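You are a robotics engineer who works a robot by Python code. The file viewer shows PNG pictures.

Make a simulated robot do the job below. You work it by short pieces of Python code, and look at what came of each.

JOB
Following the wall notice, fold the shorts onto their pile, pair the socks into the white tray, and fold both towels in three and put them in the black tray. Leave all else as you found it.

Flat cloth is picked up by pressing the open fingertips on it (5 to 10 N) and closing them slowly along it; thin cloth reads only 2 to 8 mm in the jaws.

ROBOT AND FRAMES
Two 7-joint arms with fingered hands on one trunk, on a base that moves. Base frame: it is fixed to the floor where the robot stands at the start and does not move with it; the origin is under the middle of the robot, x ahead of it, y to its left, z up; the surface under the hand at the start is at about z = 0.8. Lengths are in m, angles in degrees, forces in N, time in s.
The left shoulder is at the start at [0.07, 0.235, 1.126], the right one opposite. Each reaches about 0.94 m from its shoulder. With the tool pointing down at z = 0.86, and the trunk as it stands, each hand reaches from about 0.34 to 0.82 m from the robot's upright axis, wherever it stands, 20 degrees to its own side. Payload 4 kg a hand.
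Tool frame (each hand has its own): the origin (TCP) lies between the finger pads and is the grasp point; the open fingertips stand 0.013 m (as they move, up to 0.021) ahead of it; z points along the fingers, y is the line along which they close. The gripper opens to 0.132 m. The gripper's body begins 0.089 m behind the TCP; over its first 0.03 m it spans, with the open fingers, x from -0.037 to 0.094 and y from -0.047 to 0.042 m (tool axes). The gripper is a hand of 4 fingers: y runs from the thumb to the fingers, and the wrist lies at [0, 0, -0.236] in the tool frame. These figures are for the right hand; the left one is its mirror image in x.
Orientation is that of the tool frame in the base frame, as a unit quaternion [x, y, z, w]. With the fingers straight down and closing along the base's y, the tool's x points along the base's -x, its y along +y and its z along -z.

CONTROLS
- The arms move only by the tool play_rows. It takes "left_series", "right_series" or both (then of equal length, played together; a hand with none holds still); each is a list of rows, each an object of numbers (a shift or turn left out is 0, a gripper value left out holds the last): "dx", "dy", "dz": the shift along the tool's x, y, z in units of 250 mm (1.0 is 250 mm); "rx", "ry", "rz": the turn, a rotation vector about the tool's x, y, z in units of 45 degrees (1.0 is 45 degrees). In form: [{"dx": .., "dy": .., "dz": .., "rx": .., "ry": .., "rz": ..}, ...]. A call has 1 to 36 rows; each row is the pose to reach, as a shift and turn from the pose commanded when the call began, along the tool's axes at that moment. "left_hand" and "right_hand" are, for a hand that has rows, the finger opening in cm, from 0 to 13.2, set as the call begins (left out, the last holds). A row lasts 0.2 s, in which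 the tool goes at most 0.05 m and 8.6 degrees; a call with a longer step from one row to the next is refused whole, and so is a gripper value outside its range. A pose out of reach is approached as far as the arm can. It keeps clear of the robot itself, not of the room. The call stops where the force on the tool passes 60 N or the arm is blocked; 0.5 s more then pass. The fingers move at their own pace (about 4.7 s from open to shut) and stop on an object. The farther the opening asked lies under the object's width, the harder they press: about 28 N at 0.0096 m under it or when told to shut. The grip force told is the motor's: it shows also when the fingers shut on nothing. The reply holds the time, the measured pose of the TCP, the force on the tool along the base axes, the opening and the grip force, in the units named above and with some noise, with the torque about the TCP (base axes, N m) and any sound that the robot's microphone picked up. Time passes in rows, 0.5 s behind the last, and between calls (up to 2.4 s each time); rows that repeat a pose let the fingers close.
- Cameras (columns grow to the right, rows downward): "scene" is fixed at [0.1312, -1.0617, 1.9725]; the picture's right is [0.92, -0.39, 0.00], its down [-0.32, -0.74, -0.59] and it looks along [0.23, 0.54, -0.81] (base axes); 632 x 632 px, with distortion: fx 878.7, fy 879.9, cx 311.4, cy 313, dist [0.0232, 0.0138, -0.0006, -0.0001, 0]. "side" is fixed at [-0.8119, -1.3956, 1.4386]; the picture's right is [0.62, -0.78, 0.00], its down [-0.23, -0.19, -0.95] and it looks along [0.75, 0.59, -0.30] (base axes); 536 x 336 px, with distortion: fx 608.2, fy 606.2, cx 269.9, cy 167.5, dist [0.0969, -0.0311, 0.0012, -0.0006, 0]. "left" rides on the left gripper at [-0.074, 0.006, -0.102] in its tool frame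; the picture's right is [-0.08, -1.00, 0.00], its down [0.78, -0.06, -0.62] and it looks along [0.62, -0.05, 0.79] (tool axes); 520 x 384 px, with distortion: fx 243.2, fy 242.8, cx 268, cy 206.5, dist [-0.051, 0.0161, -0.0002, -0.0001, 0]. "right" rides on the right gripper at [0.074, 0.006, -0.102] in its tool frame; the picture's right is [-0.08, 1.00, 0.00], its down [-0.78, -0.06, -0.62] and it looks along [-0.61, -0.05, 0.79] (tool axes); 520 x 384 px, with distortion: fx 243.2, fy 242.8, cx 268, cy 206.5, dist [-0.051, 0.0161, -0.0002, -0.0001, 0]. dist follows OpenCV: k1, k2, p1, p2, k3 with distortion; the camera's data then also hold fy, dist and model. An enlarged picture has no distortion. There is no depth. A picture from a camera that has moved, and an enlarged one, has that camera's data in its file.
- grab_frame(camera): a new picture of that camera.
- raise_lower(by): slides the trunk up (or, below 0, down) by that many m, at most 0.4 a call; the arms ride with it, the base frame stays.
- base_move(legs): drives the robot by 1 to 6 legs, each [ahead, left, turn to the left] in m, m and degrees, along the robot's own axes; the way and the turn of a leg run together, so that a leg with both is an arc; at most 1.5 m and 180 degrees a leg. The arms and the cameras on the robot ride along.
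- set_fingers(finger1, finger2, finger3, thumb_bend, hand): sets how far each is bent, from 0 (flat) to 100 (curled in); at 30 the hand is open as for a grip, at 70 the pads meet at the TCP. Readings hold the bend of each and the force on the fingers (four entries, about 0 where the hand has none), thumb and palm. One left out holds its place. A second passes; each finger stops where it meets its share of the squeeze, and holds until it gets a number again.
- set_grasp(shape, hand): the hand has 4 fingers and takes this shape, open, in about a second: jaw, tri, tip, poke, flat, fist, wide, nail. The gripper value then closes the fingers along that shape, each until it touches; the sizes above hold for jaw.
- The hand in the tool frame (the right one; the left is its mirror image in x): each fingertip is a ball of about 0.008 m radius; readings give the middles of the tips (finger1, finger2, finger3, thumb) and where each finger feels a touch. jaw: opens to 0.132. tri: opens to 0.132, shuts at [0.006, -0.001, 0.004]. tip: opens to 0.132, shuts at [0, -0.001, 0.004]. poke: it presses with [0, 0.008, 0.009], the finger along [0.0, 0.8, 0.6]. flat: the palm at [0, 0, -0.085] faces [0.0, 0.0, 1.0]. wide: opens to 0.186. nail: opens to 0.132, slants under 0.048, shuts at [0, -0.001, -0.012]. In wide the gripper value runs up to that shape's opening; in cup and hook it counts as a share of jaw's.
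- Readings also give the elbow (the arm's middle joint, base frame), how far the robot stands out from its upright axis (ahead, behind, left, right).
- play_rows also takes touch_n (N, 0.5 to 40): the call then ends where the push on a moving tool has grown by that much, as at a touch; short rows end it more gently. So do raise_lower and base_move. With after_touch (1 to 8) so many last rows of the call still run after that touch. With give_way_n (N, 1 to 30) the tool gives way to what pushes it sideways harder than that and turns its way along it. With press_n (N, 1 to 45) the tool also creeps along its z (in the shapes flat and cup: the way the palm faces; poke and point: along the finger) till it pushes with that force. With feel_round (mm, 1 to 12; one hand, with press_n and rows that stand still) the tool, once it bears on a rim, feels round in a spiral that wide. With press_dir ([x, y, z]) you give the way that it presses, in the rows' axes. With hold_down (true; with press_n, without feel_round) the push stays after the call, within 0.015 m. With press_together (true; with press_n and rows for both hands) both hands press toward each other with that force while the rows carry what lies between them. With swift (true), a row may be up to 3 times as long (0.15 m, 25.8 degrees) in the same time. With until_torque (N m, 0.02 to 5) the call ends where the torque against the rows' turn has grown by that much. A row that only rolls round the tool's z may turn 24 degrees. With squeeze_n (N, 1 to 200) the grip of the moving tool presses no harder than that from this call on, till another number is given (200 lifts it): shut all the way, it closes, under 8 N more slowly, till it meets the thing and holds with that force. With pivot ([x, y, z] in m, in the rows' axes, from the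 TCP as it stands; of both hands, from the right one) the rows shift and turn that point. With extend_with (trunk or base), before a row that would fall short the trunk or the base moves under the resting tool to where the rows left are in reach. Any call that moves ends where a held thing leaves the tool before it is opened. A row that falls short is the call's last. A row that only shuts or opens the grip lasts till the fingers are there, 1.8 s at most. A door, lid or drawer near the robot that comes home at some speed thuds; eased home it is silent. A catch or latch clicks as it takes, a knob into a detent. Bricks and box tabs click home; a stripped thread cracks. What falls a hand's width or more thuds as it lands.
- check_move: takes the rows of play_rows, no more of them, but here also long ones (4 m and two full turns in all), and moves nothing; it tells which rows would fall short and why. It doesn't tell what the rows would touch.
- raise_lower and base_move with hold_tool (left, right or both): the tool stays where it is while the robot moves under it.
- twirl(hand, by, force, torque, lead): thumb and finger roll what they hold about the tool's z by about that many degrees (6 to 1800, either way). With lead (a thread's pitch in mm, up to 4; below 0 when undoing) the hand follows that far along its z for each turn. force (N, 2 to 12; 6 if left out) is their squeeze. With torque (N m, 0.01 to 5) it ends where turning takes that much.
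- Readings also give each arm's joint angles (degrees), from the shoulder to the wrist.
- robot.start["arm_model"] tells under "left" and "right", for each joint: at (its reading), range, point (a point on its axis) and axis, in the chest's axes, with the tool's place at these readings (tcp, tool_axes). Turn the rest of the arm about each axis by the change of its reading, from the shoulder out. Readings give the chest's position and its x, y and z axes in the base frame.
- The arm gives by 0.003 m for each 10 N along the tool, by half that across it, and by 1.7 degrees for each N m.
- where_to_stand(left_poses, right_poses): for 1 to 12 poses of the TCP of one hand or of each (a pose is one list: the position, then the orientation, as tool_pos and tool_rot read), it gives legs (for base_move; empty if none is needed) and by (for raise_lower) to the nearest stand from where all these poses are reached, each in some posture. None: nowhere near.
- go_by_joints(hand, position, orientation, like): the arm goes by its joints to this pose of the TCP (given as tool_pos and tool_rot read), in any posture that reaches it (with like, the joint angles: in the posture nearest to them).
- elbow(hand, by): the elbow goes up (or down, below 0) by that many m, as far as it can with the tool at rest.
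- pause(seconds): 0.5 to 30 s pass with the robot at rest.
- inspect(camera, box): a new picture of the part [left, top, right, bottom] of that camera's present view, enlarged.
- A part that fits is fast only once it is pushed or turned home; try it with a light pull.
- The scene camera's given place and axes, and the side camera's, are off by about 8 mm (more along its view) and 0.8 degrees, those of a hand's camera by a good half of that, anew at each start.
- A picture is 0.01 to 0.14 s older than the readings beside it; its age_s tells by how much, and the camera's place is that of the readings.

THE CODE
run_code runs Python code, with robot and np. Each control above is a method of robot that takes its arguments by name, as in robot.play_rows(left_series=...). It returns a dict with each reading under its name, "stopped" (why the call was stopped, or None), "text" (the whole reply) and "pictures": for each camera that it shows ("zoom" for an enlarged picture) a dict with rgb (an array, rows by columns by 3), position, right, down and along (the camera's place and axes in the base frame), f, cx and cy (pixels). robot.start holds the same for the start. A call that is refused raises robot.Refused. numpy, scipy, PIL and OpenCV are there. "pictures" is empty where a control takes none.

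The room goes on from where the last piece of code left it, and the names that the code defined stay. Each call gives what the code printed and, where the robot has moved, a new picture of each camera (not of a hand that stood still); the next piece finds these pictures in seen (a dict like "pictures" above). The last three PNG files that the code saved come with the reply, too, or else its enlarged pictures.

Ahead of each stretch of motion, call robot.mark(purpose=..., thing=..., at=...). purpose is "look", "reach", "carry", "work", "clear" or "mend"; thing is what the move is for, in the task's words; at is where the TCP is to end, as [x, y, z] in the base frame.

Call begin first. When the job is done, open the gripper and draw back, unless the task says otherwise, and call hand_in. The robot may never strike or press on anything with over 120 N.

Request:
begin()

```text
The code runs in /workdir/runs/start0.
time_s: 0.0
left_tool_pos: [0.5623, -0.0099, 1.0409]
left_tool_rot: [0.0, 1.0, -0.003, 0.002]
left_force: [0.0, 0.0, 0.0]
left_moment: [0.0, 0.0, 0.0]
left_finger_gap: 0.132
left_grip_force: 0.1
left_shape: jaw
left_bend: [30.0, 30.0, 30.0, 30.0]
left_finger forces: [0.0, 0.0, 0.0, 0.1, 0.0, 0.0]
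left_fingertips: [[-0.0228, 0.0744, 0.0041], [0.0002, 0.0745, 0.0048], [0.0233, 0.0732, 0.0047], [0.0004, -0.0755, 0.0046]]
left_joint angles: [134.8, -1.9, -122.9, 74.0, -70.6, 51.7, -108.2]
left_elbow: [0.3278, 0.1969, 1.3581]
right_tool_pos: [0.4318, -0.5405, 0.9541]
right_tool_rot: [0.002, 1.0, -0.003, 0.0]
right_force: [0.0, 0.0, 0.0]
right_moment: [0.0, 0.0, 0.0]
right_finger_gap: 0.132
right_grip_force: 0.0
right_shape: jaw
right_bend: [30.0, 30.0, 30.0, 30.0]
right_finger forces: [0.1, 0.1, 0.0, 0.1, 0.0, 0.0]
right_fingertips: [[0.0234, 0.0738, 0.0054], [0.0003, 0.074, 0.0042], [-0.0229, 0.074, 0.0052], [0.0003, -0.0746, 0.0043]]
right_joint angles: [-10.7, 126.2, 0.4, 100.7, -70.3, 32.1, 20.4]
right_elbow: [0.139, -0.516, 1.3219]
trunk travel left (down, up): [-0.605, 0.335]
robot x, y, heading: [0.0023, 0.0004, 0.1]
stands out: [0.66, 0.29, 0.3, 0.62]
chest position: [0.0036, -0.0023, 1.1256]
chest axes: [[1.0, 0.0, -0.0032], [0.0, 1.0, 0.002], [0.0032, -0.002, 1.0]]
at 0 s; pictures: scene, right, left, side
```

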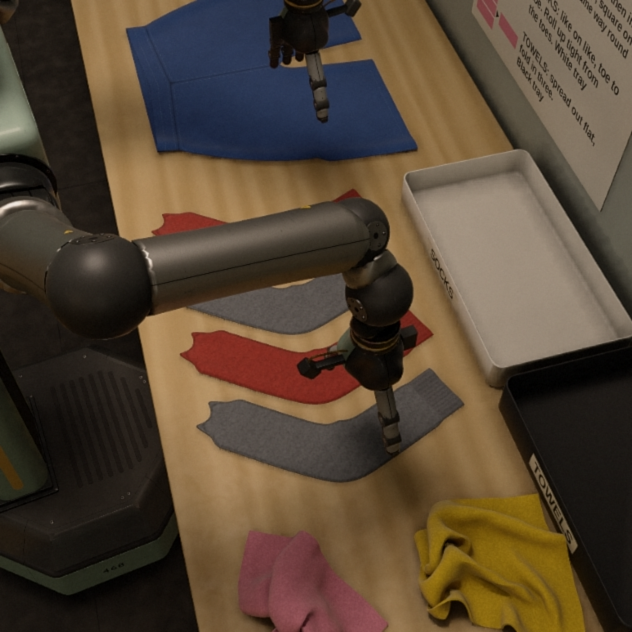

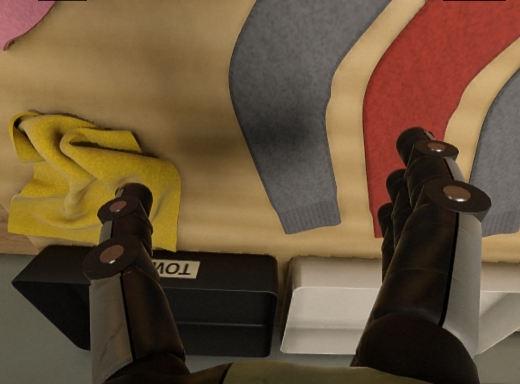

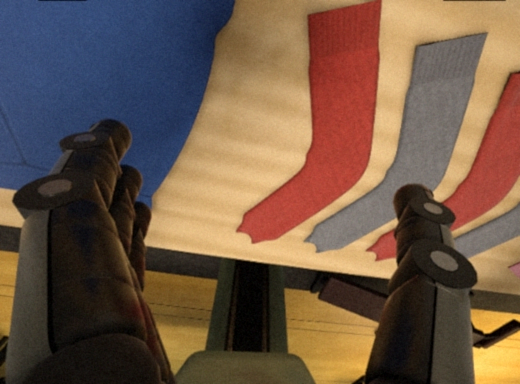

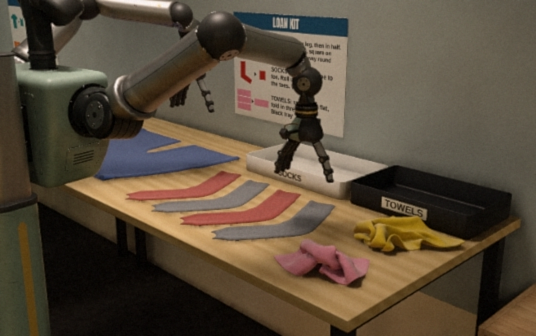

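```python
print(robot.start.keys())
for k,v in robot.start['pictures'].items():
    print(k,{a:(b if a!='rgb' else b.shape) for a,b in v.items()})
print(robot.start['arm_model'])
r=robot.inspect(camera='side',box=[225,5,355,145])
r=robot.inspect(camera='scene',box=[440,0,632,220])
r=robot.inspect(camera='side',box=[0,0,260,200])
```

```text
dict_keys(['stopped', 'text', 'time_s', 'left_tool_pos', 'left_tool_rot', 'left_force', 'left_moment', 'left_finger_gap', 'left_grip_force', 'left_shape', 'left_bend', 'left_finger forces', 'left_fingertips', 'left_joint angles', 'left_elbow', 'right_tool_pos', 'right_tool_rot', 'right_force', 'right_moment', 'right_finger_gap', 'right_grip_force', 'right_shape', 'right_bend', 'right_finger forces', 'right_fingertips', 'right_joint angles', 'right_elbow', 'trunk travel left (down, up)', 'robot x, y, heading', 'stands out', 'chest position', 'chest axes', 'pictures', 'arm_model'])
scene {'position': array([ 0.1312, -1.0617,  1.9725]), 'right': array([ 0.9205, -0.3907,  0.    ]), 'down': array([-0.3158, -0.7442, -0.5886]), 'along': array([ 0.2299,  0.5418, -0.8084]), 'f': 878.7, 'cx': 311.4, 'cy': 313.0, 'fy': 879.9, 'dist': array([ 0.0232,  0.0138, -0.0006, -0.0001,  0.    ]), 'model': 'radial', 'age_s': 0.116, 'rgb': (632, 632, 3)}
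right {'position': array([ 0.358 , -0.5338,  1.0553]), 'right': array([ 0.0825,  0.9965, -0.0057]), 'down': array([ 0.7847, -0.0615,  0.6168]), 'along': array([ 0.6143, -0.0554, -0.7871]), 'f': 243.2, 'cx': 268.0, 'cy': 206.5, 'fy': 242.8, 'dist': array([-0.051 ,  0.0161, -0.0002, -0.0001,  0.    ]), 'model': 'radial', 'age_s': 0.109, 'rgb': (384, 520, 3)}
left {'position': array([ 0.6367, -0.0028,  1.1429]), 'right': array([ 0.0768, -0.997 ,  0.0055]), 'down': array([-0.7874, -0.0571,  0.6138]), 'along': array([-0.6117, -0.0515, -0.7894]), 'f': 243.2, 'cx': 268.0, 'cy': 206.5, 'fy': 242.8, 'dist': array([-0.051 ,  0.0161, -0.0002, -0.0001,  0.    ]), 'model': 'radial', 'age_s': 0.087, 'rgb': (384, 520, 3)}
side {'position': array([-0.8119, -1.3956,  1.4386]), 'right': array([ 0.6218, -0.7832,  0.    ]), 'down': array([-0.2346, -0.1863, -0.9541]), 'along': array([ 0.7472,  0.5933, -0.2996]), 'f': 608.2, 'cx': 269.9, 'cy': 167.5, 'fy': 606.2, 'dist': array([ 0.0969, -0.0311,  0.0012, -0.0006,  0.    ]), 'model': 'radial', 'age_s': 0.115, 'rgb': (336, 536, 3)}
{'left': {'at': [134.78, -1.95, -122.87, 74.02, -70.62, 51.73, -108.18], 'range': [[-66.0, 170.0], [-23.0, 147.0], [-147.0, 147.0], [2.0, 144.0], [-84.0, 84.0], [-115.0, 115.0], [-172.0, 172.0]], 'point': [[0.0665, 0.1645, 0.0002], [0.0665, 0.2377, 0.0], [0.1402, 0.2343, 0.0736], [0.3235, 0.2, 0.2327], [0.4941, -0.0225, 0.2035], [0.5532, -0.0037, 0.1554], [0.5538, -0.0042, 0.1004]], 'axis': [[0.0, -1.0, 0.002], [-0.7066, 0.0014, 0.7076], [-0.7072, 0.0326, -0.7062], [0.6065, 0.5413, -0.5824], [-0.5799, -0.2, -0.7898], [-0.3119, 0.95, -0.0115], [-0.0109, 0.0086, 0.9999]], 'slides': [False, False, False, False, False, False, False], 'tcp': [0.5558, -0.0057, -0.0809], 'tool_axes': [[-0.9999, 0.0001, -0.0109], [0.0002, 1.0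, -0.0086], [0.0109, -0.0086, -0.9999]]}, 'right': {'at': [-10.69, 126.24, 0.42, 100.67, -70.25, 32.09, 20.39], 'range': [[-66.0, 170.0], [-23.0, 147.0], [-147.0, 147.0], [2.0, 144.0], [-84.0, 84.0], [-115.0, 115.0], [-172.0, 172.0]], 'point': [[0.0665, -0.16, 0.0008], [0.0664, -0.2333, 0.001], [0.0777, -0.3172, 0.0617], [0.1348, -0.5129, 0.1979], [0.4093, -0.4948, 0.136], [0.424, -0.5346, 0.0699], [0.4244, -0.535, 0.0149]], 'axis': [[0.0, -1.0, 0.002], [-0.9832, 0.0004, 0.1824], [0.1079, -0.8054, 0.5829], [0.1399, 0.5927, 0.7932], [0.2883, -0.7907, 0.5401], [0.9388, 0.3444, 0.003], [0.0065, -0.0088, -0.9999]], 'slides': [False, False, False, False, False, False, False], 'tcp': [0.4256, -0.5366, -0.1664], 'tool_axes': [[-1.0, 0.0043, -0.0065], [0.0044, 1.0, -0.0088], [0.0065, -0.0088, -0.9999]]}}
at 0 s; pictures: 002_zoom.png, 003_zoom.png, 004_zoom.png
```

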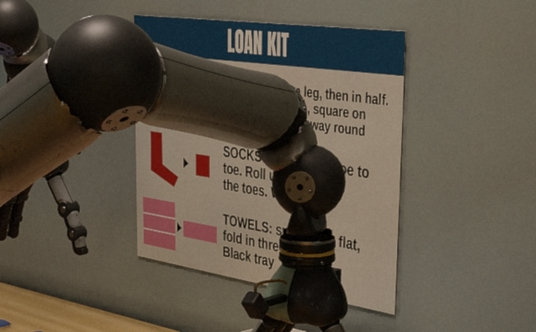

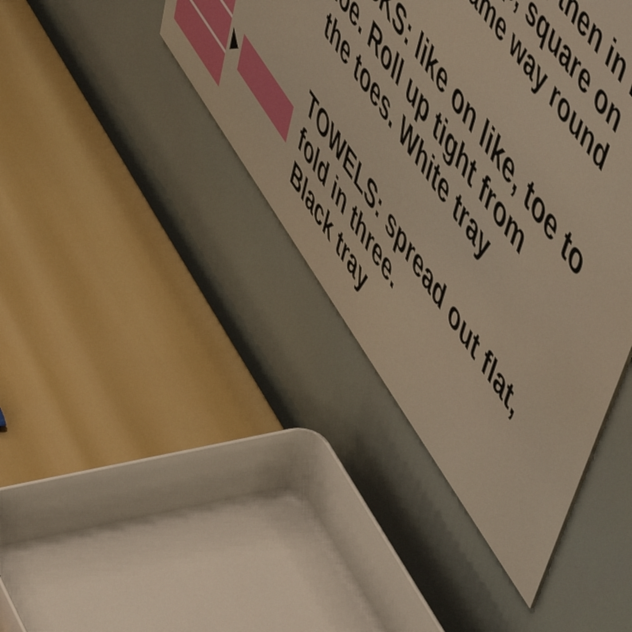

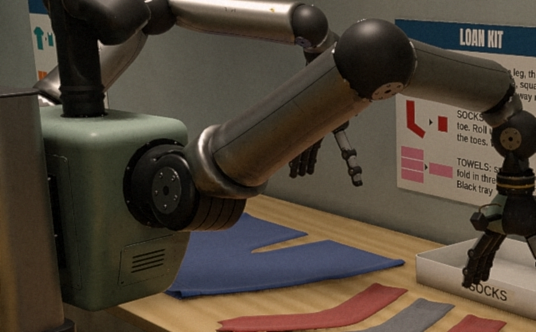

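```python
import cv2, json
from PIL import Image
from scipy.spatial.transform import Rotation as Rot
def ray(p,u,v):
    fy=p.get('fy',p['f'])
    K=np.array([[p['f'],0,p['cx']],[0,fy,p['cy']],[0,0,1.]])
    d=np.array(p.get('dist',np.zeros(5)),float)
    x,y=cv2.undistortPoints(np.array([[[u,v]]],float),K,d)[0,0]
    r=np.array(p['right'])*x+np.array(p['down'])*y+np.array(p['along'])
    return np.array(p['position']),r/np.linalg.norm(r)
def onz(p,u,v,z=0.8):
    o,r=ray(p,u,v); return o+r*(z-o[2])/r[2]
def proj(p,P):
    P=np.atleast_2d(P).astype(float)-np.array(p['position'])
    c=np.stack([P@np.array(p['right']),P@np.array(p['down']),P@np.array(p['along'])],1)
    x=c[:,0]/c[:,2]; y=c[:,1]/c[:,2]
    k1,k2,p1,p2,k3=np.array(p.get('dist',np.zeros(5)),float)
    r2=x*x+y*y; rad=1+k1*r2+k2*r2*r2+k3*r2**3
    xd=x*rad+2*p1*x*y+p2*(r2+2*x*x); yd=y*rad+p1*(r2+2*y*y)+2*p2*x*y
    uv=np.stack([p['f']*xd+p['cx'],p.get('fy',p['f'])*yd+p['cy']],1)
    uv[(c[:,2]<=0.01)|(r2>3)]=-1e4
    return uv
def tri(obs):
    A=np.zeros((3,3));b=np.zeros(3)
    for p,u,v in obs:
        o,r=ray(p,u,v);M=np.eye(3)-np.outer(r,r);A+=M;b+=M@o
    X=np.linalg.solve(A,b)
    return X,[float(np.linalg.norm(np.cross(X-ray(p,u,v)[0],ray(p,u,v)[1]))) for p,u,v in obs]
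def ortho(p,x0,x1,y0,y1,z=0.8,s=1000,grid=0.05,name=None):
    # picture: up = +x, left = +y
    W=int((y1-y0)*s);H=int((x1-x0)*s)
    yy,xx=np.meshgrid(y1-(np.arange(W)+.5)/s,x1-(np.arange(H)+.5)/s)
    uv=proj(p,np.stack([xx.ravel(),yy.ravel(),np.full(xx.size,z)],1)).astype(np.float32)
    im=cv2.remap(np.ascontiguousarray(p['rgb']),uv[:,0].reshape(H,W),uv[:,1].reshape(H,W),cv2.INTER_CUBIC)
    raw=im.copy()
    if grid:
        ov=im.copy()
        for x in np.arange(np.ceil(x0/grid-1e-6)*grid,x1,grid):
            v=int((x1-x)*s); cv2.line(ov,(0,v),(W,v),(255,255,255),1)
        for y in np.arange(np.ceil(y0/grid-1e-6)*grid,y1,grid):
            u=int((y1-y)*s); cv2.line(ov,(u,0),(u,H),(255,255,255),1)
        im=cv2.addWeighted(im,0.75,ov,0.25,0)
        for x in np.arange(np.ceil(x0/grid-1e-6)*grid,x1,grid):
            v=int((x1-x)*s); cv2.putText(im,'%.2f'%x,(2,v-2),0,0.4,(0,255,255),1)
        for y in np.arange(np.ceil(y0/grid-1e-6)*grid,y1,grid):
            u=int((y1-y)*s); cv2.putText(im,'%.2f'%y,(u+2,12),0,0.4,(0,255,255),1)
    if name: Image.fromarray(im).save(name)
    return raw
S0=robot.start['pictures']
ortho(S0['scene'],0.15,1.0,-1.1,0.5,s=800,grid=0.1,name='o_scene.png')
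ortho(S0['side'],0.1,1.0,-1.2,0.8,s=600,grid=0.1,name='o_side.png')
r=robot.inspect(camera='side',box=[0,0,90,90])
Image.fromarray(r['pictures']['zoom']['rgb']).save('z.png')
```

```text
at 0 s; pictures: o_scene.png, o_side.png, z.png
```

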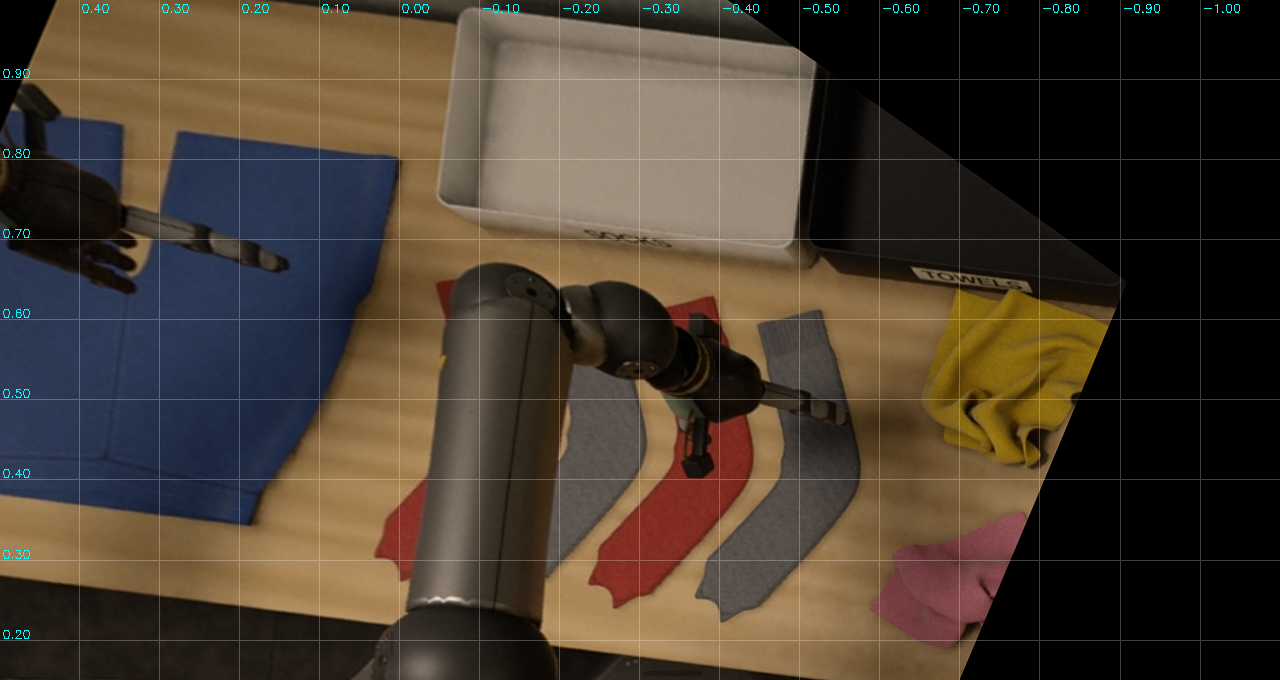

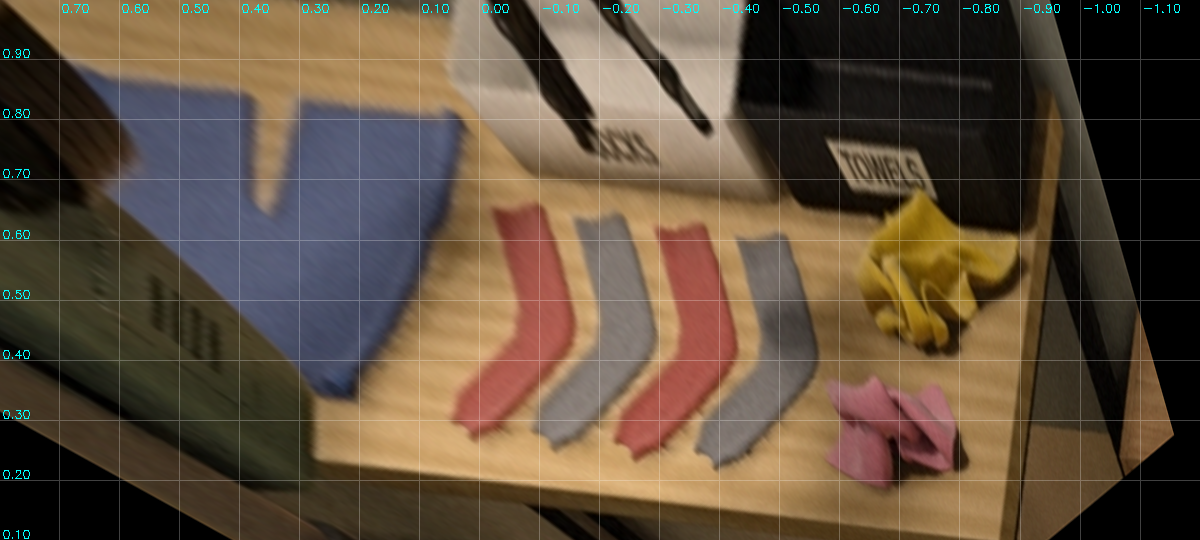

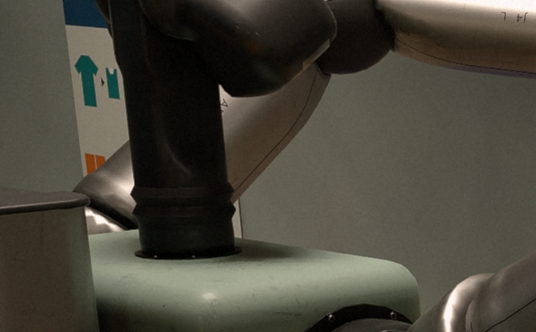

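```python
ortho(S0['left'],0.1,0.8,-0.6,0.6,s=800,grid=0.1,name='o_l.png')
ortho(S0['right'],0.2,1.0,-1.1,0.0,s=800,grid=0.1,name='o_r.png')
r=robot.inspect(camera='side',box=[60,90,260,215])
Image.fromarray(r['pictures']['zoom']['rgb']).save('z.png')
print({a:(b if a!='rgb' else b.shape) for a,b in r['pictures']['zoom'].items()})
```

```text
{'position': array([-0.8119, -1.3956,  1.4386]), 'right': array([ 0.6218, -0.7832,  0.    ]), 'down': array([-0.2346, -0.1863, -0.9541]), 'along': array([ 0.7472,  0.5933, -0.2996]), 'f': 1611.4, 'cx': 555.9, 'cy': 205.6, 'age_s': 0.115, 'rgb': (332, 536, 3)}
at 0 s; pictures: o_l.png, o_r.png, z.png
```

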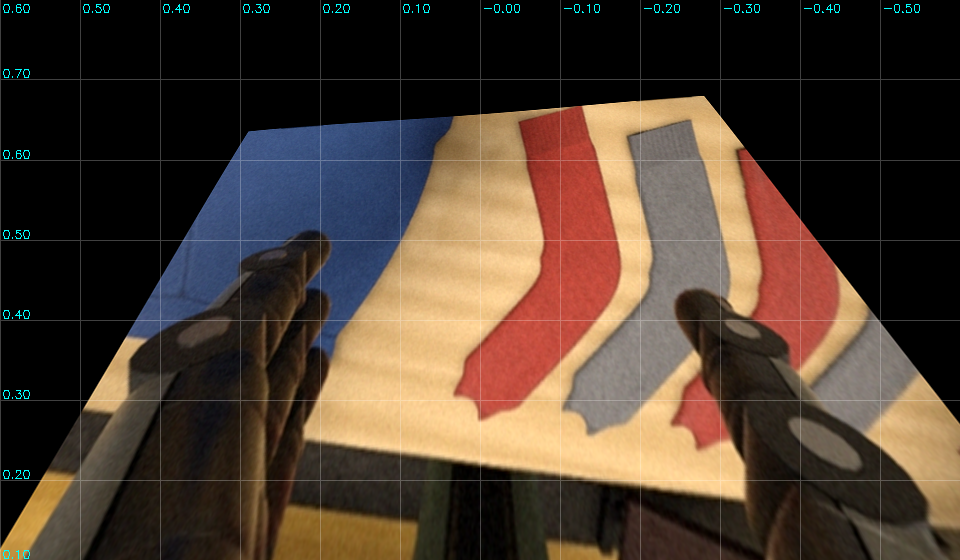

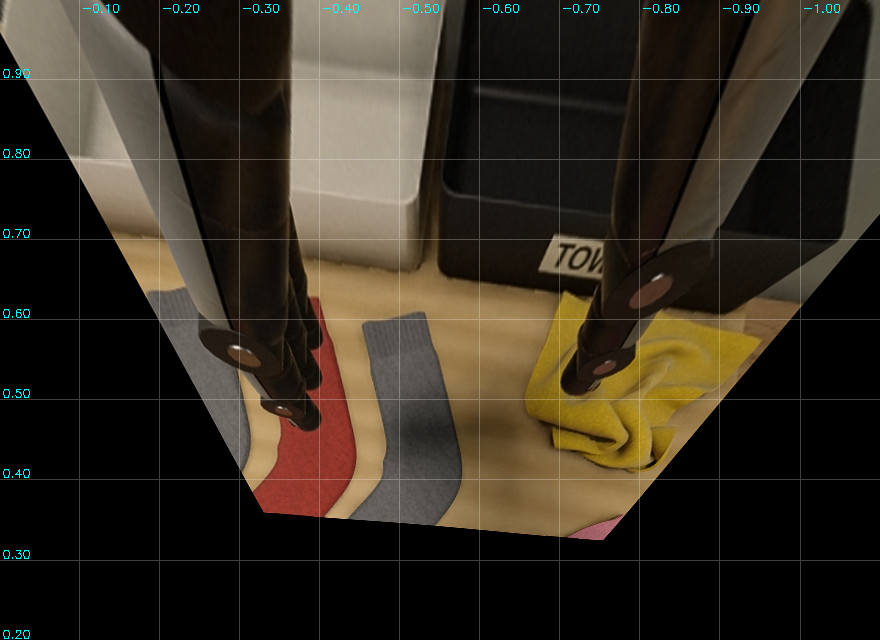

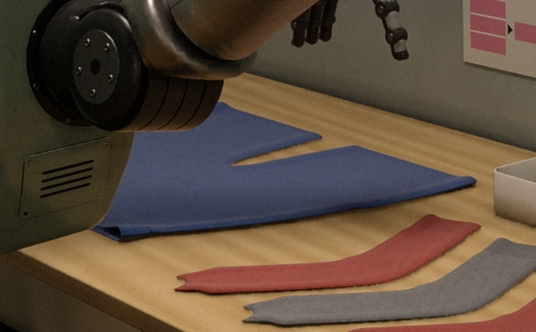

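```python
r=robot.inspect(camera='left',box=[130,200,520,384])
r=robot.inspect(camera='side',box=[0,150,280,336])
r=robot.inspect(camera='scene',box=[0,0,250,250])
for uv in [(122,253),(140,258),(487,310)]:
    print(uv,onz(S0['side'],*uv,z=0))
for uv in [(340,295),(385,315),(490,330),(250,300)]:
    print(uv,onz(S0['left'],*uv,z=0),ray(S0['left'],*uv)[1])
print(robot.where_to_stand(left_poses=[[0.36,0.21,0.80,1,0,0,0],[0.40,0.54,0.81,1,0,0,0]],right_poses=[[0.78,0.03,0.80,0,1,0,0]])['text'])
```

```text
(122, 253) [1.06323185 1.11658061 0.        ]
(140, 258) [ 1.08210462e+00  9.91694079e-01 -2.22044605e-16]
(487, 310) [ 1.70923563 -0.63470204  0.        ]
(340, 295) [-1.15216099 -0.75786161  0.        ] [-0.79396306 -0.33512444 -0.50726154]
(385, 315) [-1.46764099 -1.28148147  0.        ] [-0.77517038 -0.47102442 -0.42100697]
(490, 330) [-1.74001468 -2.56022433  0.        ] [-0.64696974 -0.69616104 -0.31111085]
(250, 300) [-1.27584411 -0.0013752   0.        ] [-8.58407493e-01  6.39494523e-04 -5.12967999e-01]
legs: [[0.075, 0.075, 0.0], [0.0, 0.0, 30.0]]
by: 0.0
at 0 s; pictures: scene, side, 007_zoom.png, 008_zoom.png, 009_zoom.png
```

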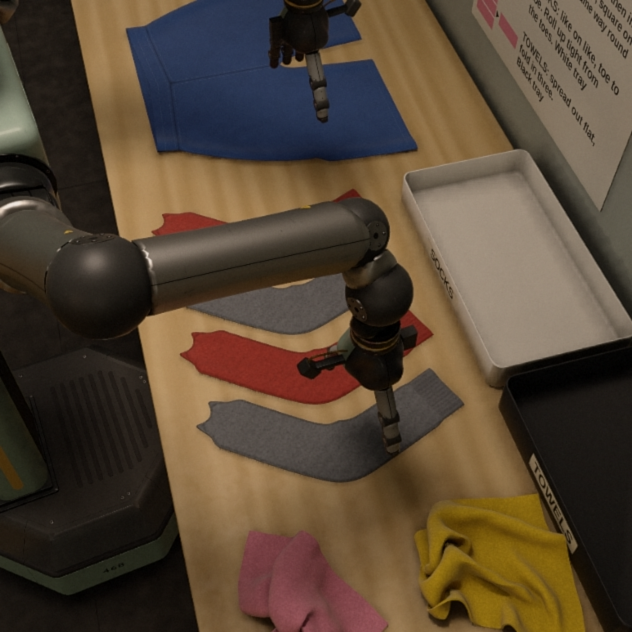

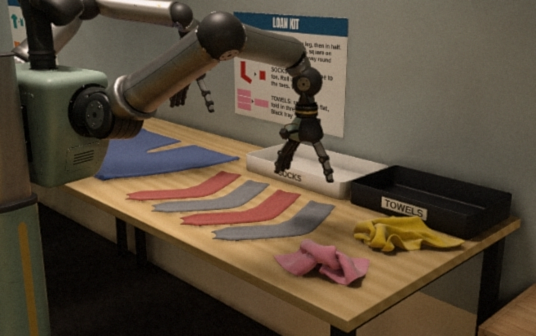

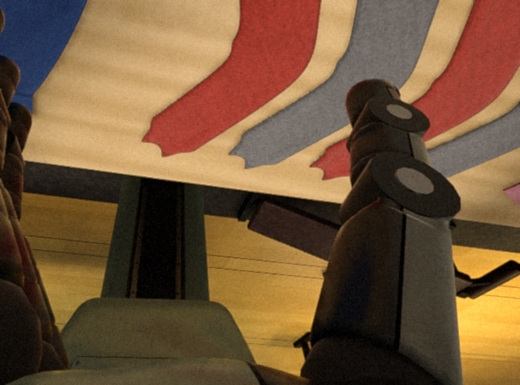

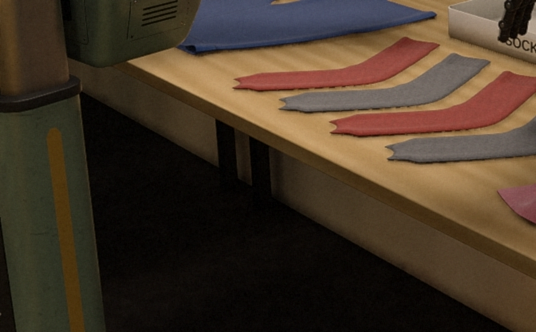

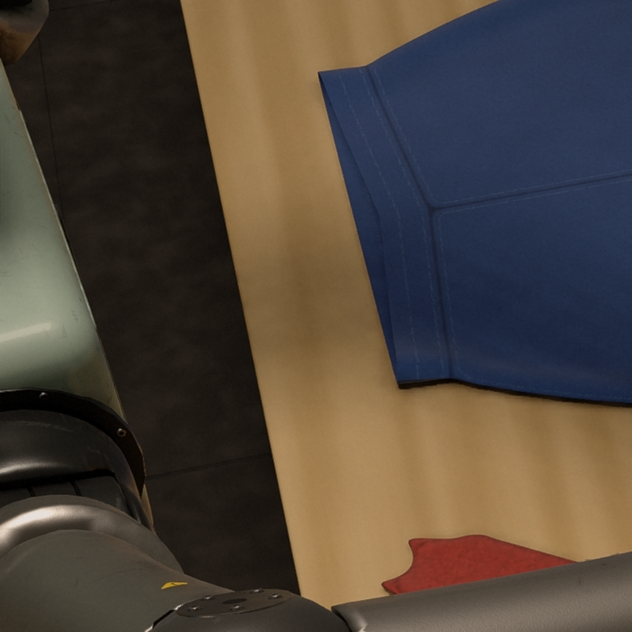

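```python
TH=np.radians(-6.25); TO=np.array([0.226,0.0])
U=np.array([np.cos(TH),np.sin(TH),0]); V=np.array([-np.sin(TH),np.cos(TH),0]); Z=np.array([0,0,1.])
def W(u,v,z): return np.array([TO[0],TO[1],0])+u*U+v*V+z*Z
def T(P):
    P=np.array(P,float); d=P-np.array([TO[0],TO[1],0]); return np.array([d@U,d@V,P[2]])
last=dict(robot.start)
def upd(r):
    global last
    for k,v in r.items():
        if k not in('pictures',): last[k]=v
    return r
def drive_leg(u,v,hd=0):
    x,y,h=last['robot x, y, heading']
    tgt=W(u,v,0)[:2]; ht=np.degrees(TH)+hd
    dth=np.radians(ht-h); d=tgt-np.array([x,y])
    a=np.radians(h)+dth/2
    k=1 if abs(dth)<1e-4 else (dth/2)/np.sin(dth/2)
    return [float(k*(d[0]*np.cos(a)+d[1]*np.sin(a))),float(k*(-d[0]*np.sin(a)+d[1]*np.cos(a))),float(ht-h)]
def stat(r=None):
    r=r or last
    print('t',r.get('time_s'),'stopped:',r.get('stopped'))
    for h in('left','right'):
        if h+'_tool_pos' in r:
            print(h,'T',np.round(T(r[h+'_tool_pos']),4),'F',r[h+'_force'],'gap',r[h+'_finger_gap'],'grip',r[h+'_grip_force'],'J',r[h+'_joint angles'],'ff',r[h+'_finger forces'])
    x,y,h=r['robot x, y, heading']; print('robot T',np.round(T([x,y,0])[:2],4),'hd',round(h-np.degrees(TH),2),'chest z',r['chest position'][2])
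def orthoT(p,u0,u1,v0,v1,z=0.8,s=1000,grid=0.05,name=None,pts=None):
    Wd=int((v1-v0)*s);H=int((u1-u0)*s)
    vv,uu=np.meshgrid(v1-(np.arange(Wd)+.5)/s,u1-(np.arange(H)+.5)/s)
    P=np.array([TO[0],TO[1],z])+uu.reshape(-1,1)*U+vv.reshape(-1,1)*V
    uv=proj(p,P).astype(np.float32)
    im=cv2.remap(np.ascontiguousarray(p['rgb']),uv[:,0].reshape(H,Wd),uv[:,1].reshape(H,Wd),cv2.INTER_CUBIC)
    raw=im.copy()
    if name: Image.fromarray(gridT(im,u0,u1,v0,v1,s,grid,pts)).save(name)
    return raw
def gridT(im,u0,u1,v0,v1,s,grid,pts=None):
    im=im.copy();H,Wd=im.shape[:2]
    if grid:
        ov=im.copy()
        us=np.arange(np.ceil(u0/grid-1e-6)*grid,u1,grid); vs=np.arange(np.ceil(v0/grid-1e-6)*grid,v1,grid)
        for x in us: v=int((u1-x)*s); cv2.line(ov,(0,v),(Wd,v),(255,255,255),1)
        for y in vs: u=int((v1-y)*s); cv2.line(ov,(u,0),(u,H),(255,255,255),1)
        im=cv2.addWeighted(im,0.78,ov,0.22,0)
        for x in us: v=int((u1-x)*s); cv2.putText(im,'%.2f'%x,(2,v-2),0,0.4,(0,255,255),1)
        for y in vs: u=int((v1-y)*s); cv2.putText(im,'%.2f'%y,(u+2,12),0,0.4,(0,255,255),1)
    for q in (pts if pts is not None else []):
        cv2.circle(im,(int((v1-q[1])*s),int((u1-q[0])*s)),3,(0,255,0),-1)
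    return im
leg=drive_leg(-0.235,0.36); print(leg)
robot.mark(purpose='reach',thing='shorts',at=list(W(0.325,0.35,1.04)))
r=upd(robot.base_move(legs=[leg])); stat(r); print(r['text'][-400:])
```

```text
[0.008703445380686906, 0.3842602540446236, -6.35]
t 2.8 stopped: None
left T [0.3247 0.3472 1.0409] F [0.2, 0.2, 0.2] gap 0.132 grip 0.1 J [134.8, -2.0, -123.0, 74.0, -70.7, 51.8, -108.3] ff [0.1, 0.0, 0.0, 0.0, 0.0, 0.0]
right T [ 0.197  -0.1842  0.9545] F [0.1, -0.1, 0.2] gap 0.132 grip 0.1 J [-10.7, 126.2, 0.5, 100.7, -70.3, 32.1, 20.4] ff [0.0, 0.1, 0.1, 0.0, 0.1, 0.1]
robot T [-0.2396  0.35  ] hd 0.45 chest z 1.1258
74, 0.0052], [0.0003, -0.0746, 0.0043]]
right_joint angles: [-10.7, 126.2, 0.5, 100.7, -70.3, 32.1, 20.4]
right_elbow: [0.1128, -0.151, 1.3219]
trunk travel left (down, up): [-0.605, 0.335]
robot x, y, heading: [0.0259, 0.374, -5.8]
stands out: [0.66, 0.29, 0.3, 0.62]
chest position: [0.0315, 0.3747, 1.1258]
chest axes: [[0.9947, -0.1032, -0.0032], [0.1032, 0.9947, 0.0012], [0.0031, -0.0015, 1.0]]
at 3 s; pictures: scene, right, left, side
```

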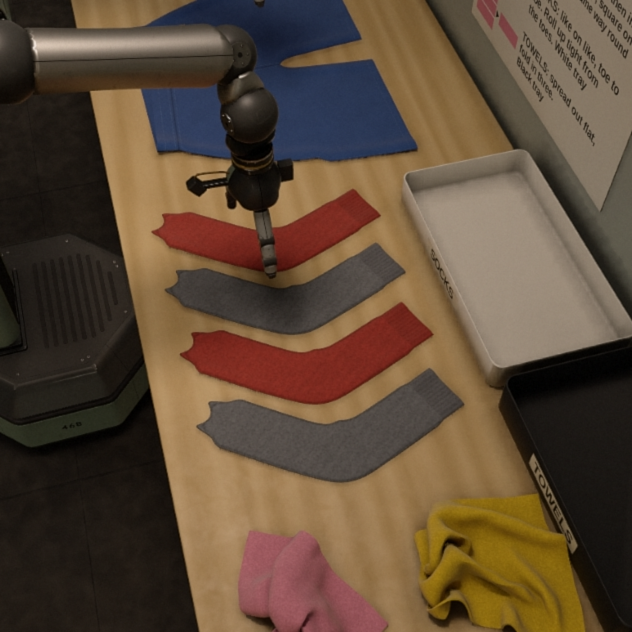

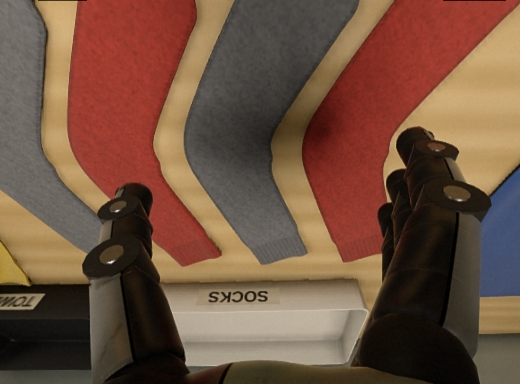

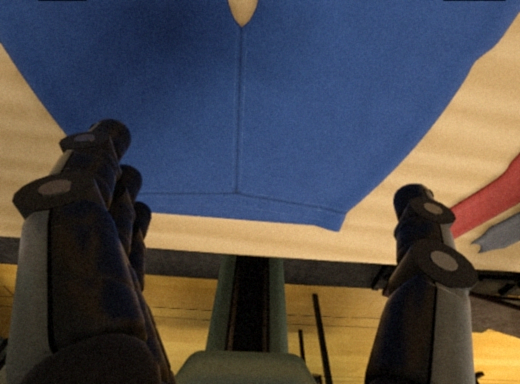

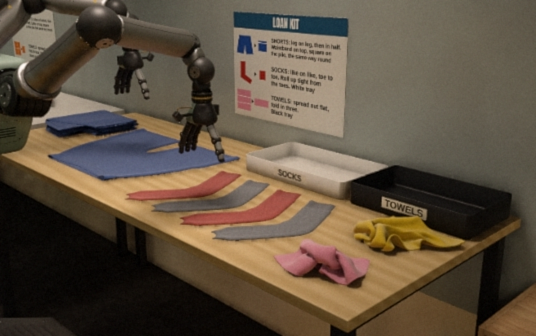

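```python
S1=dict(seen)
r=robot.inspect(camera='side',box=[228,25,352,105]); 
r=robot.inspect(camera='side',box=[40,95,145,150]); ZP=r['pictures']['zoom']
r=robot.inspect(camera='side',box=[0,0,80,70]); 
```

```text
at 3 s; pictures: 014_zoom.png, 015_zoom.png, 016_zoom.png
```

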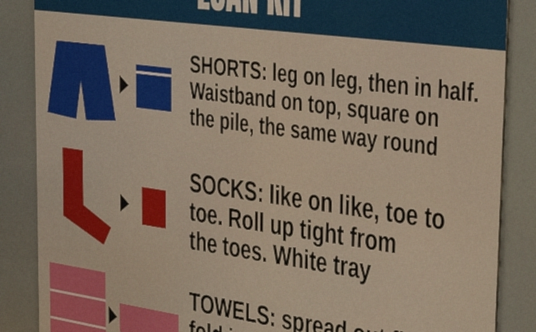

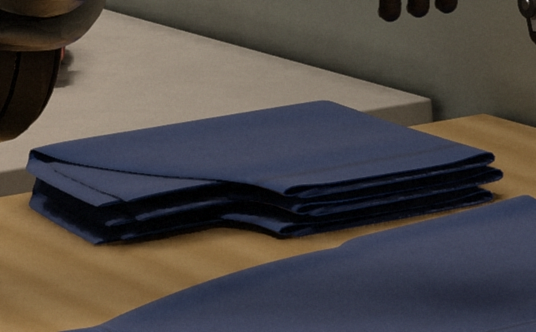

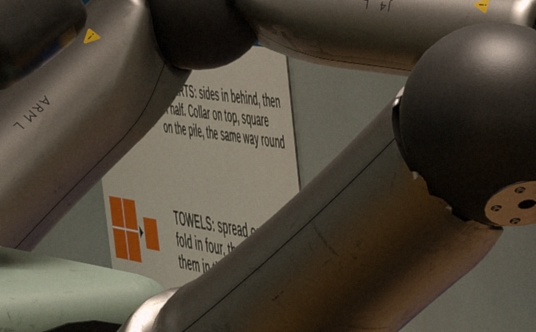

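```python
def mosaic(cam,box,u0,u1,v0,v1,z=0.8,s=1000,tile=110):
    l,t,rr,b=box; acc=None
    full=robot.grab_frame(camera=cam)['pictures'][cam]
    H0,W0=full['rgb'].shape[:2]
    acc=orthoT(full,u0,u1,v0,v1,z,s)
    tw=tile; th=int(tile*H0/W0)
    for x in np.arange(l,rr,tw*0.85):
        for y in np.arange(t,b,th*0.85):
            x0=int(min(x,W0-tw)); y0=int(min(y,H0-th))
            p=robot.inspect(camera=cam,box=[x0,y0,x0+tw,y0+th])['pictures']['zoom']
            im=orthoT(p,u0,u1,v0,v1,z,s)
            q=dict(p); q['rgb']=np.full_like(p['rgb'],255)
            m=cv2.erode((orthoT(q,u0,u1,v0,v1,z,s)[:,:,0]>250).astype(np.uint8),np.ones((5,5)))>0
            acc[m]=im[m]
    return acc
def gam(im,g=0.65): return (255*(im/255.)**g).astype(np.uint8)
im=mosaic('side',[40,100,245,185],0,0.75,0,1.2,z=0.805,s=900,tile=90)
Image.fromarray(gridT(gam(im),0,0.75,0,1.2,900,0.05)).save('a.png')
p=robot.inspect(camera='side',box=[42,100,140,145])['pictures']['zoom']; ZP=p
Image.fromarray(cv2.resize(gam(p['rgb'],0.55),None,fx=2,fy=2,interpolation=cv2.INTER_CUBIC)).save('b.png')
im=orthoT(S1['left'],0,0.5,0,0.75,z=0.806,s=1200,name='c.png')
```

```text
at 3 s; pictures: a.png, b.png, c.png
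```

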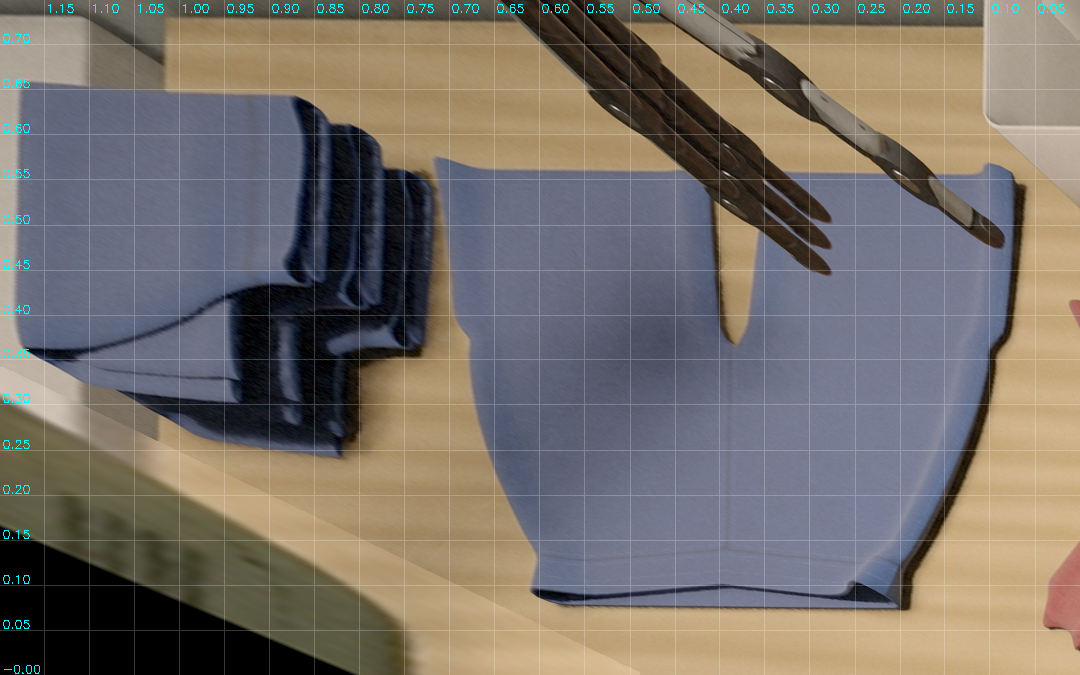

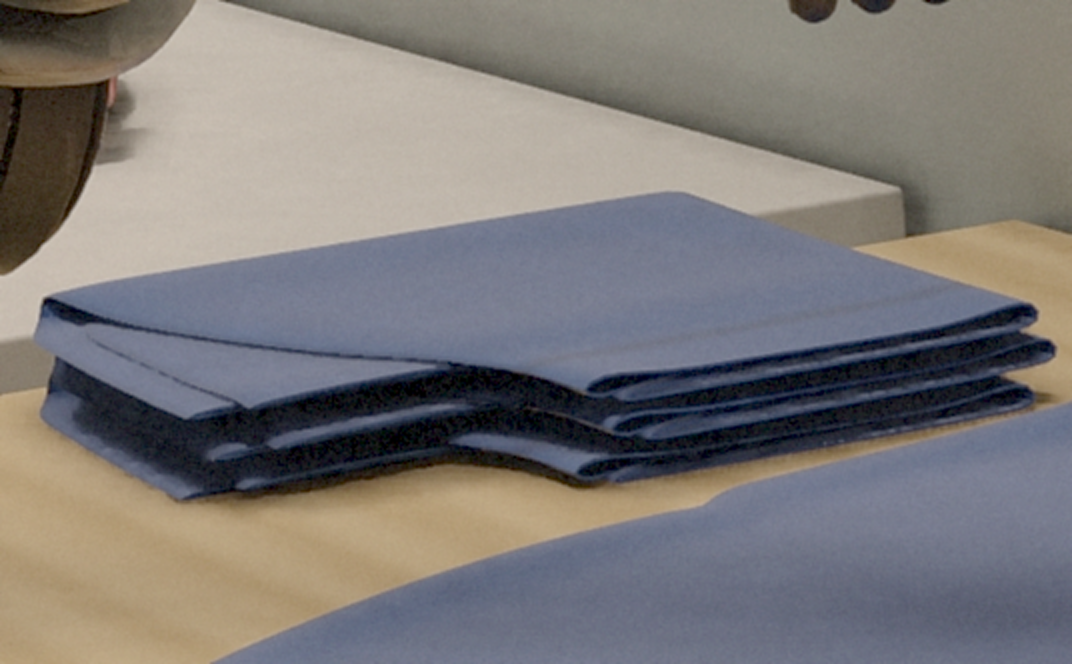

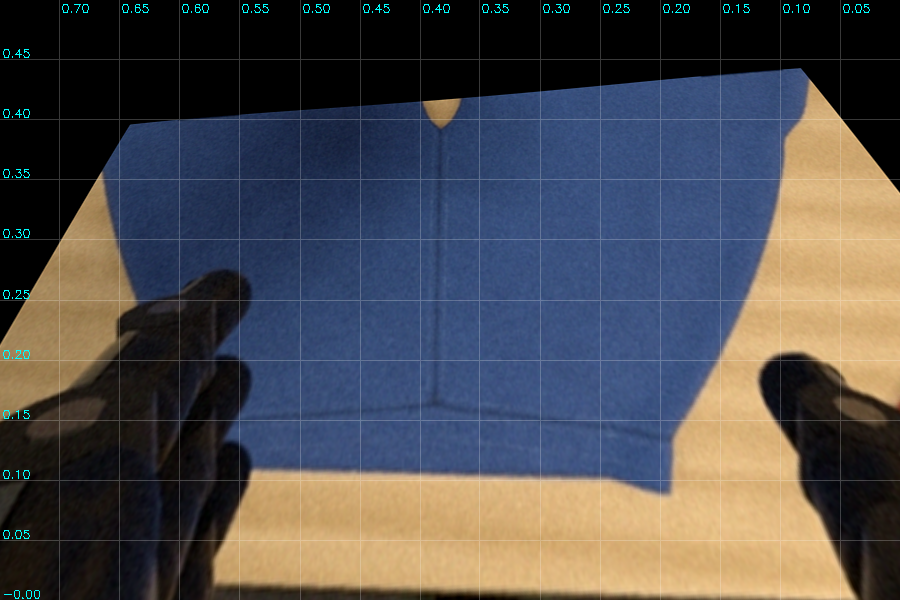

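```python
from scipy.optimize import least_squares
AM=robot.start['arm_model']
def fk(h,q):
    m=AM[h]; R=np.eye(3); t=np.zeros(3); pts=[]
    for i in range(7):
        a=np.array(m['axis'][i],float); a/=np.linalg.norm(a); p=np.array(m['point'][i])
        pts.append(R@p+t)
        Ri=Rot.from_rotvec(a*np.radians(q[i]-m['at'][i])).as_matrix()
        t=R@(p-Ri@p)+t; R=R@Ri
    return R@np.array(m['tcp'])+t, R@np.array(m['tool_axes']).T, np.array(pts)
RT=np.stack([U,V,Z],1)   # table axes in base
def RZ(a): return Rot.from_euler('z',a,degrees=True).as_matrix()
def ori(yaw,tilt=0,tdir=0):
    """table-frame tool orientation. yaw: 0 = thumb at -v, fingers at +v. The fingers point 'tilt' degrees from straight down toward direction tdir (0=+u, 90=+v)"""
    R=RZ(yaw)@np.diag([-1.,1,-1])
    d=np.array([np.cos(np.radians(tdir)),np.sin(np.radians(tdir)),0])
    ax=np.cross([0,0,-1.],d)
    return Rot.from_rotvec(ax*np.radians(tilt)).as_matrix()@R
def ik(h,pT,R_T,base,q0,w0=0.0004):
    bu,bv,hd,cz=base
    Rb=RZ(hd); p=Rb.T@(np.array(pT)-np.array([bu,bv,cz])); Rr=Rb.T@R_T
    rg=np.array(AM[h]['range'],float); mid=rg.mean(1); half=(rg[:,1]-rg[:,0])/2
    q0=np.clip(q0,rg[:,0]+2.1,rg[:,1]-2.1)
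    def f(q):
        a,b,_=fk(h,q)
        return np.r_[(a-p)*10,Rot.from_matrix(b@Rr.T).as_rotvec()*2,w0*(q-q0)*0.3,0.02*((q-mid)/half)**5]
    s=least_squares(f,q0,bounds=(rg[:,0]+2,rg[:,1]-2),max_nfev=60)
    a,b,pts=fk(h,s.x)
    ptsT=np.vstack([pts,a])@Rb.T+np.array([bu,bv,cz])
    return s.x,np.linalg.norm(a-p),np.degrees(np.linalg.norm(Rot.from_matrix(b@Rr.T).as_rotvec())),ptsT
def segd(A,B):
    def samp(P): 
        idx=[1,3,4,5,7]; return np.vstack([np.linspace(P[i],P[j],10) for i,j in zip(idx[:-1],idx[1:])])
    a,b=samp(A),samp(B); return np.min(np.linalg.norm(a[:,None]-b[None],axis=2))
def plan(seq,qs=None):
    qs=qs or {h:np.array(last[h+'_joint angles']) for h in('left','right')}
    for base,L,Rr in seq:
        out={};s=''
        for h,x in(('left',L),('right',Rr)):
            if x is None: continue
            q,e,er,P=ik(h,x[0],x[1],base,qs[h]); qs[h]=q; out[h]=P
            s+=' %s e=%.3f/%.0f q=%s el=%s'%(h[0],e,er,np.round(q).astype(int).tolist(),np.round(P[3],2).tolist())
        if len(out)==2: s+=' d=%.2f'%segd(out['left'],out['right'])
        print(base,s)
    return qs
print('heading -35, left far')
for cz in(1.126,1.2):
  b0=(-0.17,0.40,-35,cz); b1=(-0.17,0.68,-35,cz)
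  plan([(b0,((0.53,0.08,0.815),ori(0)),((0.13,0.205,0.815),ori(0))),
      (b0,((0.53,0.24,1.0),ori(0)),((0.13,0.25,0.92),ori(0))),
      (b1,((0.53,0.53,1.0),ori(0,20,-90)),((0.13,0.53,0.92),ori(0,20,-90))),
      (b1,((0.53,0.69,0.84),ori(0,40,-90)),((0.13,0.57,0.84),ori(0,40,-90)))])
print('heading +35, right far')
for cz in(1.126,1.2):
  b0=(-0.17,0.08,35,cz); b1=(-0.17,0.36,35,cz)
  plan([(b0,((0.13,0.205,0.815),ori(0)),((0.53,0.08,0.815),ori(0))),
      (b0,((0.13,0.25,0.92),ori(0)),((0.53,0.24,1.0),ori(0))),
      (b1,((0.13,0.53,0.92),ori(0,20,-90)),((0.53,0.53,1.0),ori(0,20,-90))),
      (b1,((0.13,0.57,0.84),ori(0,40,-90)),((0.53,0.69,0.84),ori(0,40,-90)))])
for h in('left','right'):
    a,b,P=fk(h,AM[h]['at']); print(np.linalg.norm(P[3]-P[1]),np.linalg.norm(P[4]-P[3]),np.linalg.norm(P[5]-P[4]),np.linalg.norm(a-P[5]))
```

```text
heading -35, left far
(-0.17, 0.4, -35, 1.126)  l e=0.011/5 q=[96, -6, -145, 24, -60, 51, -101] el=[0.27, 0.31, 1.14] r e=0.061/20 q=[-64, 145, 62, 136, -46, 3, 64] el=[-0.12, -0.13, 1.25] d=0.31
(-0.17, 0.4, -35, 1.126)  l e=0.000/0 q=[125, 13, -144, 55, -75, 53, -113] el=[0.3, 0.44, 1.3] r e=0.057/22 q=[-64, 145, 83, 138, -57, 16, 75] el=[-0.13, -0.13, 1.26] d=0.38
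(-0.17, 0.68, -35, 1.126)  l e=0.000/0 q=[125, 39, -123, 75, -67, 35, -105] el=[0.33, 0.86, 1.28] r e=0.083/34 q=[-64, 145, 87, 142, -66, 12, 75] el=[-0.13, 0.15, 1.26] d=0.41
(-0.17, 0.68, -35, 1.126)  l e=0.000/0 q=[97, 79, -106, 92, -49, 26, -124] el=[0.29, 1.06, 1.13] r e=0.137/53 q=[-64, 145, 74, 142, -58, 2, 67] el=[-0.12, 0.15, 1.25] d=0.43
(-0.17, 0.4, -35, 1.2)  l e=0.013/6 q=[88, -6, -145, 20, -54, 47, -98] el=[0.27, 0.31, 1.17] r e=0.089/22 q=[-64, 145, 47, 136, -34, -4, 56] el=[-0.13, -0.14, 1.31] d=0.34
(-0.17, 0.4, -35, 1.2)  l e=0.000/0 q=[118, 18, -136, 60, -73, 41, -108] el=[0.32, 0.45, 1.34] r e=0.071/23 q=[-64, 145, 68, 139, -47, 6, 70] el=[-0.12, -0.13, 1.32] d=0.42
(-0.17, 0.68, -35, 1.2)  l e=0.000/0 q=[115, 43, -117, 78, -64, 26, -105] el=[0.35, 0.87, 1.3] r e=0.095/35 q=[-64, 145, 73, 142, -56, 2, 70] el=[-0.12, 0.15, 1.33] d=0.43
(-0.17, 0.68, -35, 1.2)  l e=0.000/0 q=[85, 76, -104, 88, -39, 25, -126] el=[0.3, 1.04, 1.18] r e=0.156/54 q=[-64, 145, 59, 142, -47, -8, 60] el=[-0.12, 0.15, 1.32] d=0.46
heading +35, right far
(-0.17, 0.08, 35, 1.126)  l e=0.000/0 q=[114, -5, -109, 118, -60, 12, -93] el=[0.04, 0.44, 1.26] r e=0.000/0 q=[-58, 139, 31, 86, -55, 27, 76] el=[0.34, -0.11, 1.25] d=0.29
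(-0.17, 0.08, 35, 1.126)  l e=0.000/0 q=[129, 5, -106, 121, -59, 27, -97] el=[-0.03, 0.47, 1.34] r e=0.019/10 q=[-60, 145, 67, 73, -82, 23, 72] el=[0.34, -0.06, 1.27] d=0.32
(-0.17, 0.36, 35, 1.126)  l e=0.000/0 q=[117, 22, -103, 123, -54, 27, -106] el=[-0.07, 0.85, 1.27] r e=0.046/26 q=[-58, 145, 64, 80, -82, 19, 75] el=[0.33, 0.21, 1.28] d=0.37
(-0.17, 0.36, 35, 1.126)  l e=0.000/0 q=[96, 37, -105, 116, -49, 27, -130] el=[-0.12, 0.91, 1.15] r e=0.143/55 q=[-64, 145, 56, 91, -57, 10, 87] el=[0.35, 0.22, 1.24] d=0.36
(-0.17, 0.08, 35, 1.2)  l e=0.000/0 q=[102, -7, -114, 113, -62, 2, -97] el=[0.06, 0.45, 1.26] r e=0.000/0 q=[-64, 144, 22, 84, -40, 25, 82] el=[0.35, -0.08, 1.3] d=0.30
(-0.17, 0.08, 35, 1.2)  l e=0.000/0 q=[118, 3, -110, 121, -60, 16, -97] el=[0.01, 0.48, 1.36] r e=0.018/8 q=[-64, 145, 62, 76, -75, 22, 75] el=[0.35, -0.06, 1.32] d=0.32
(-0.17, 0.36, 35, 1.2)  l e=0.000/0 q=[107, 21, -106, 122, -55, 16, -111] el=[-0.04, 0.86, 1.29] r e=0.050/22 q=[-64, 145, 65, 81, -81, 15, 77] el=[0.35, 0.22, 1.32] d=0.38
(-0.17, 0.36, 35, 1.2)  l e=0.000/0 q=[87, 35, -107, 111, -47, 22, -137] el=[-0.11, 0.91, 1.18] r e=0.164/55 q=[-64, 145, 48, 93, -48, 9, 90] el=[0.35, 0.22, 1.31] d=0.36
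0.34873998910363 0.2818922666551887 0.07848477559374177 0.23632276657148377
0.3487467992684664 0.2819742364117686 0.0785451462536037 0.236313880252515
at 3 s; pictures: none, as the robot has not moved
```

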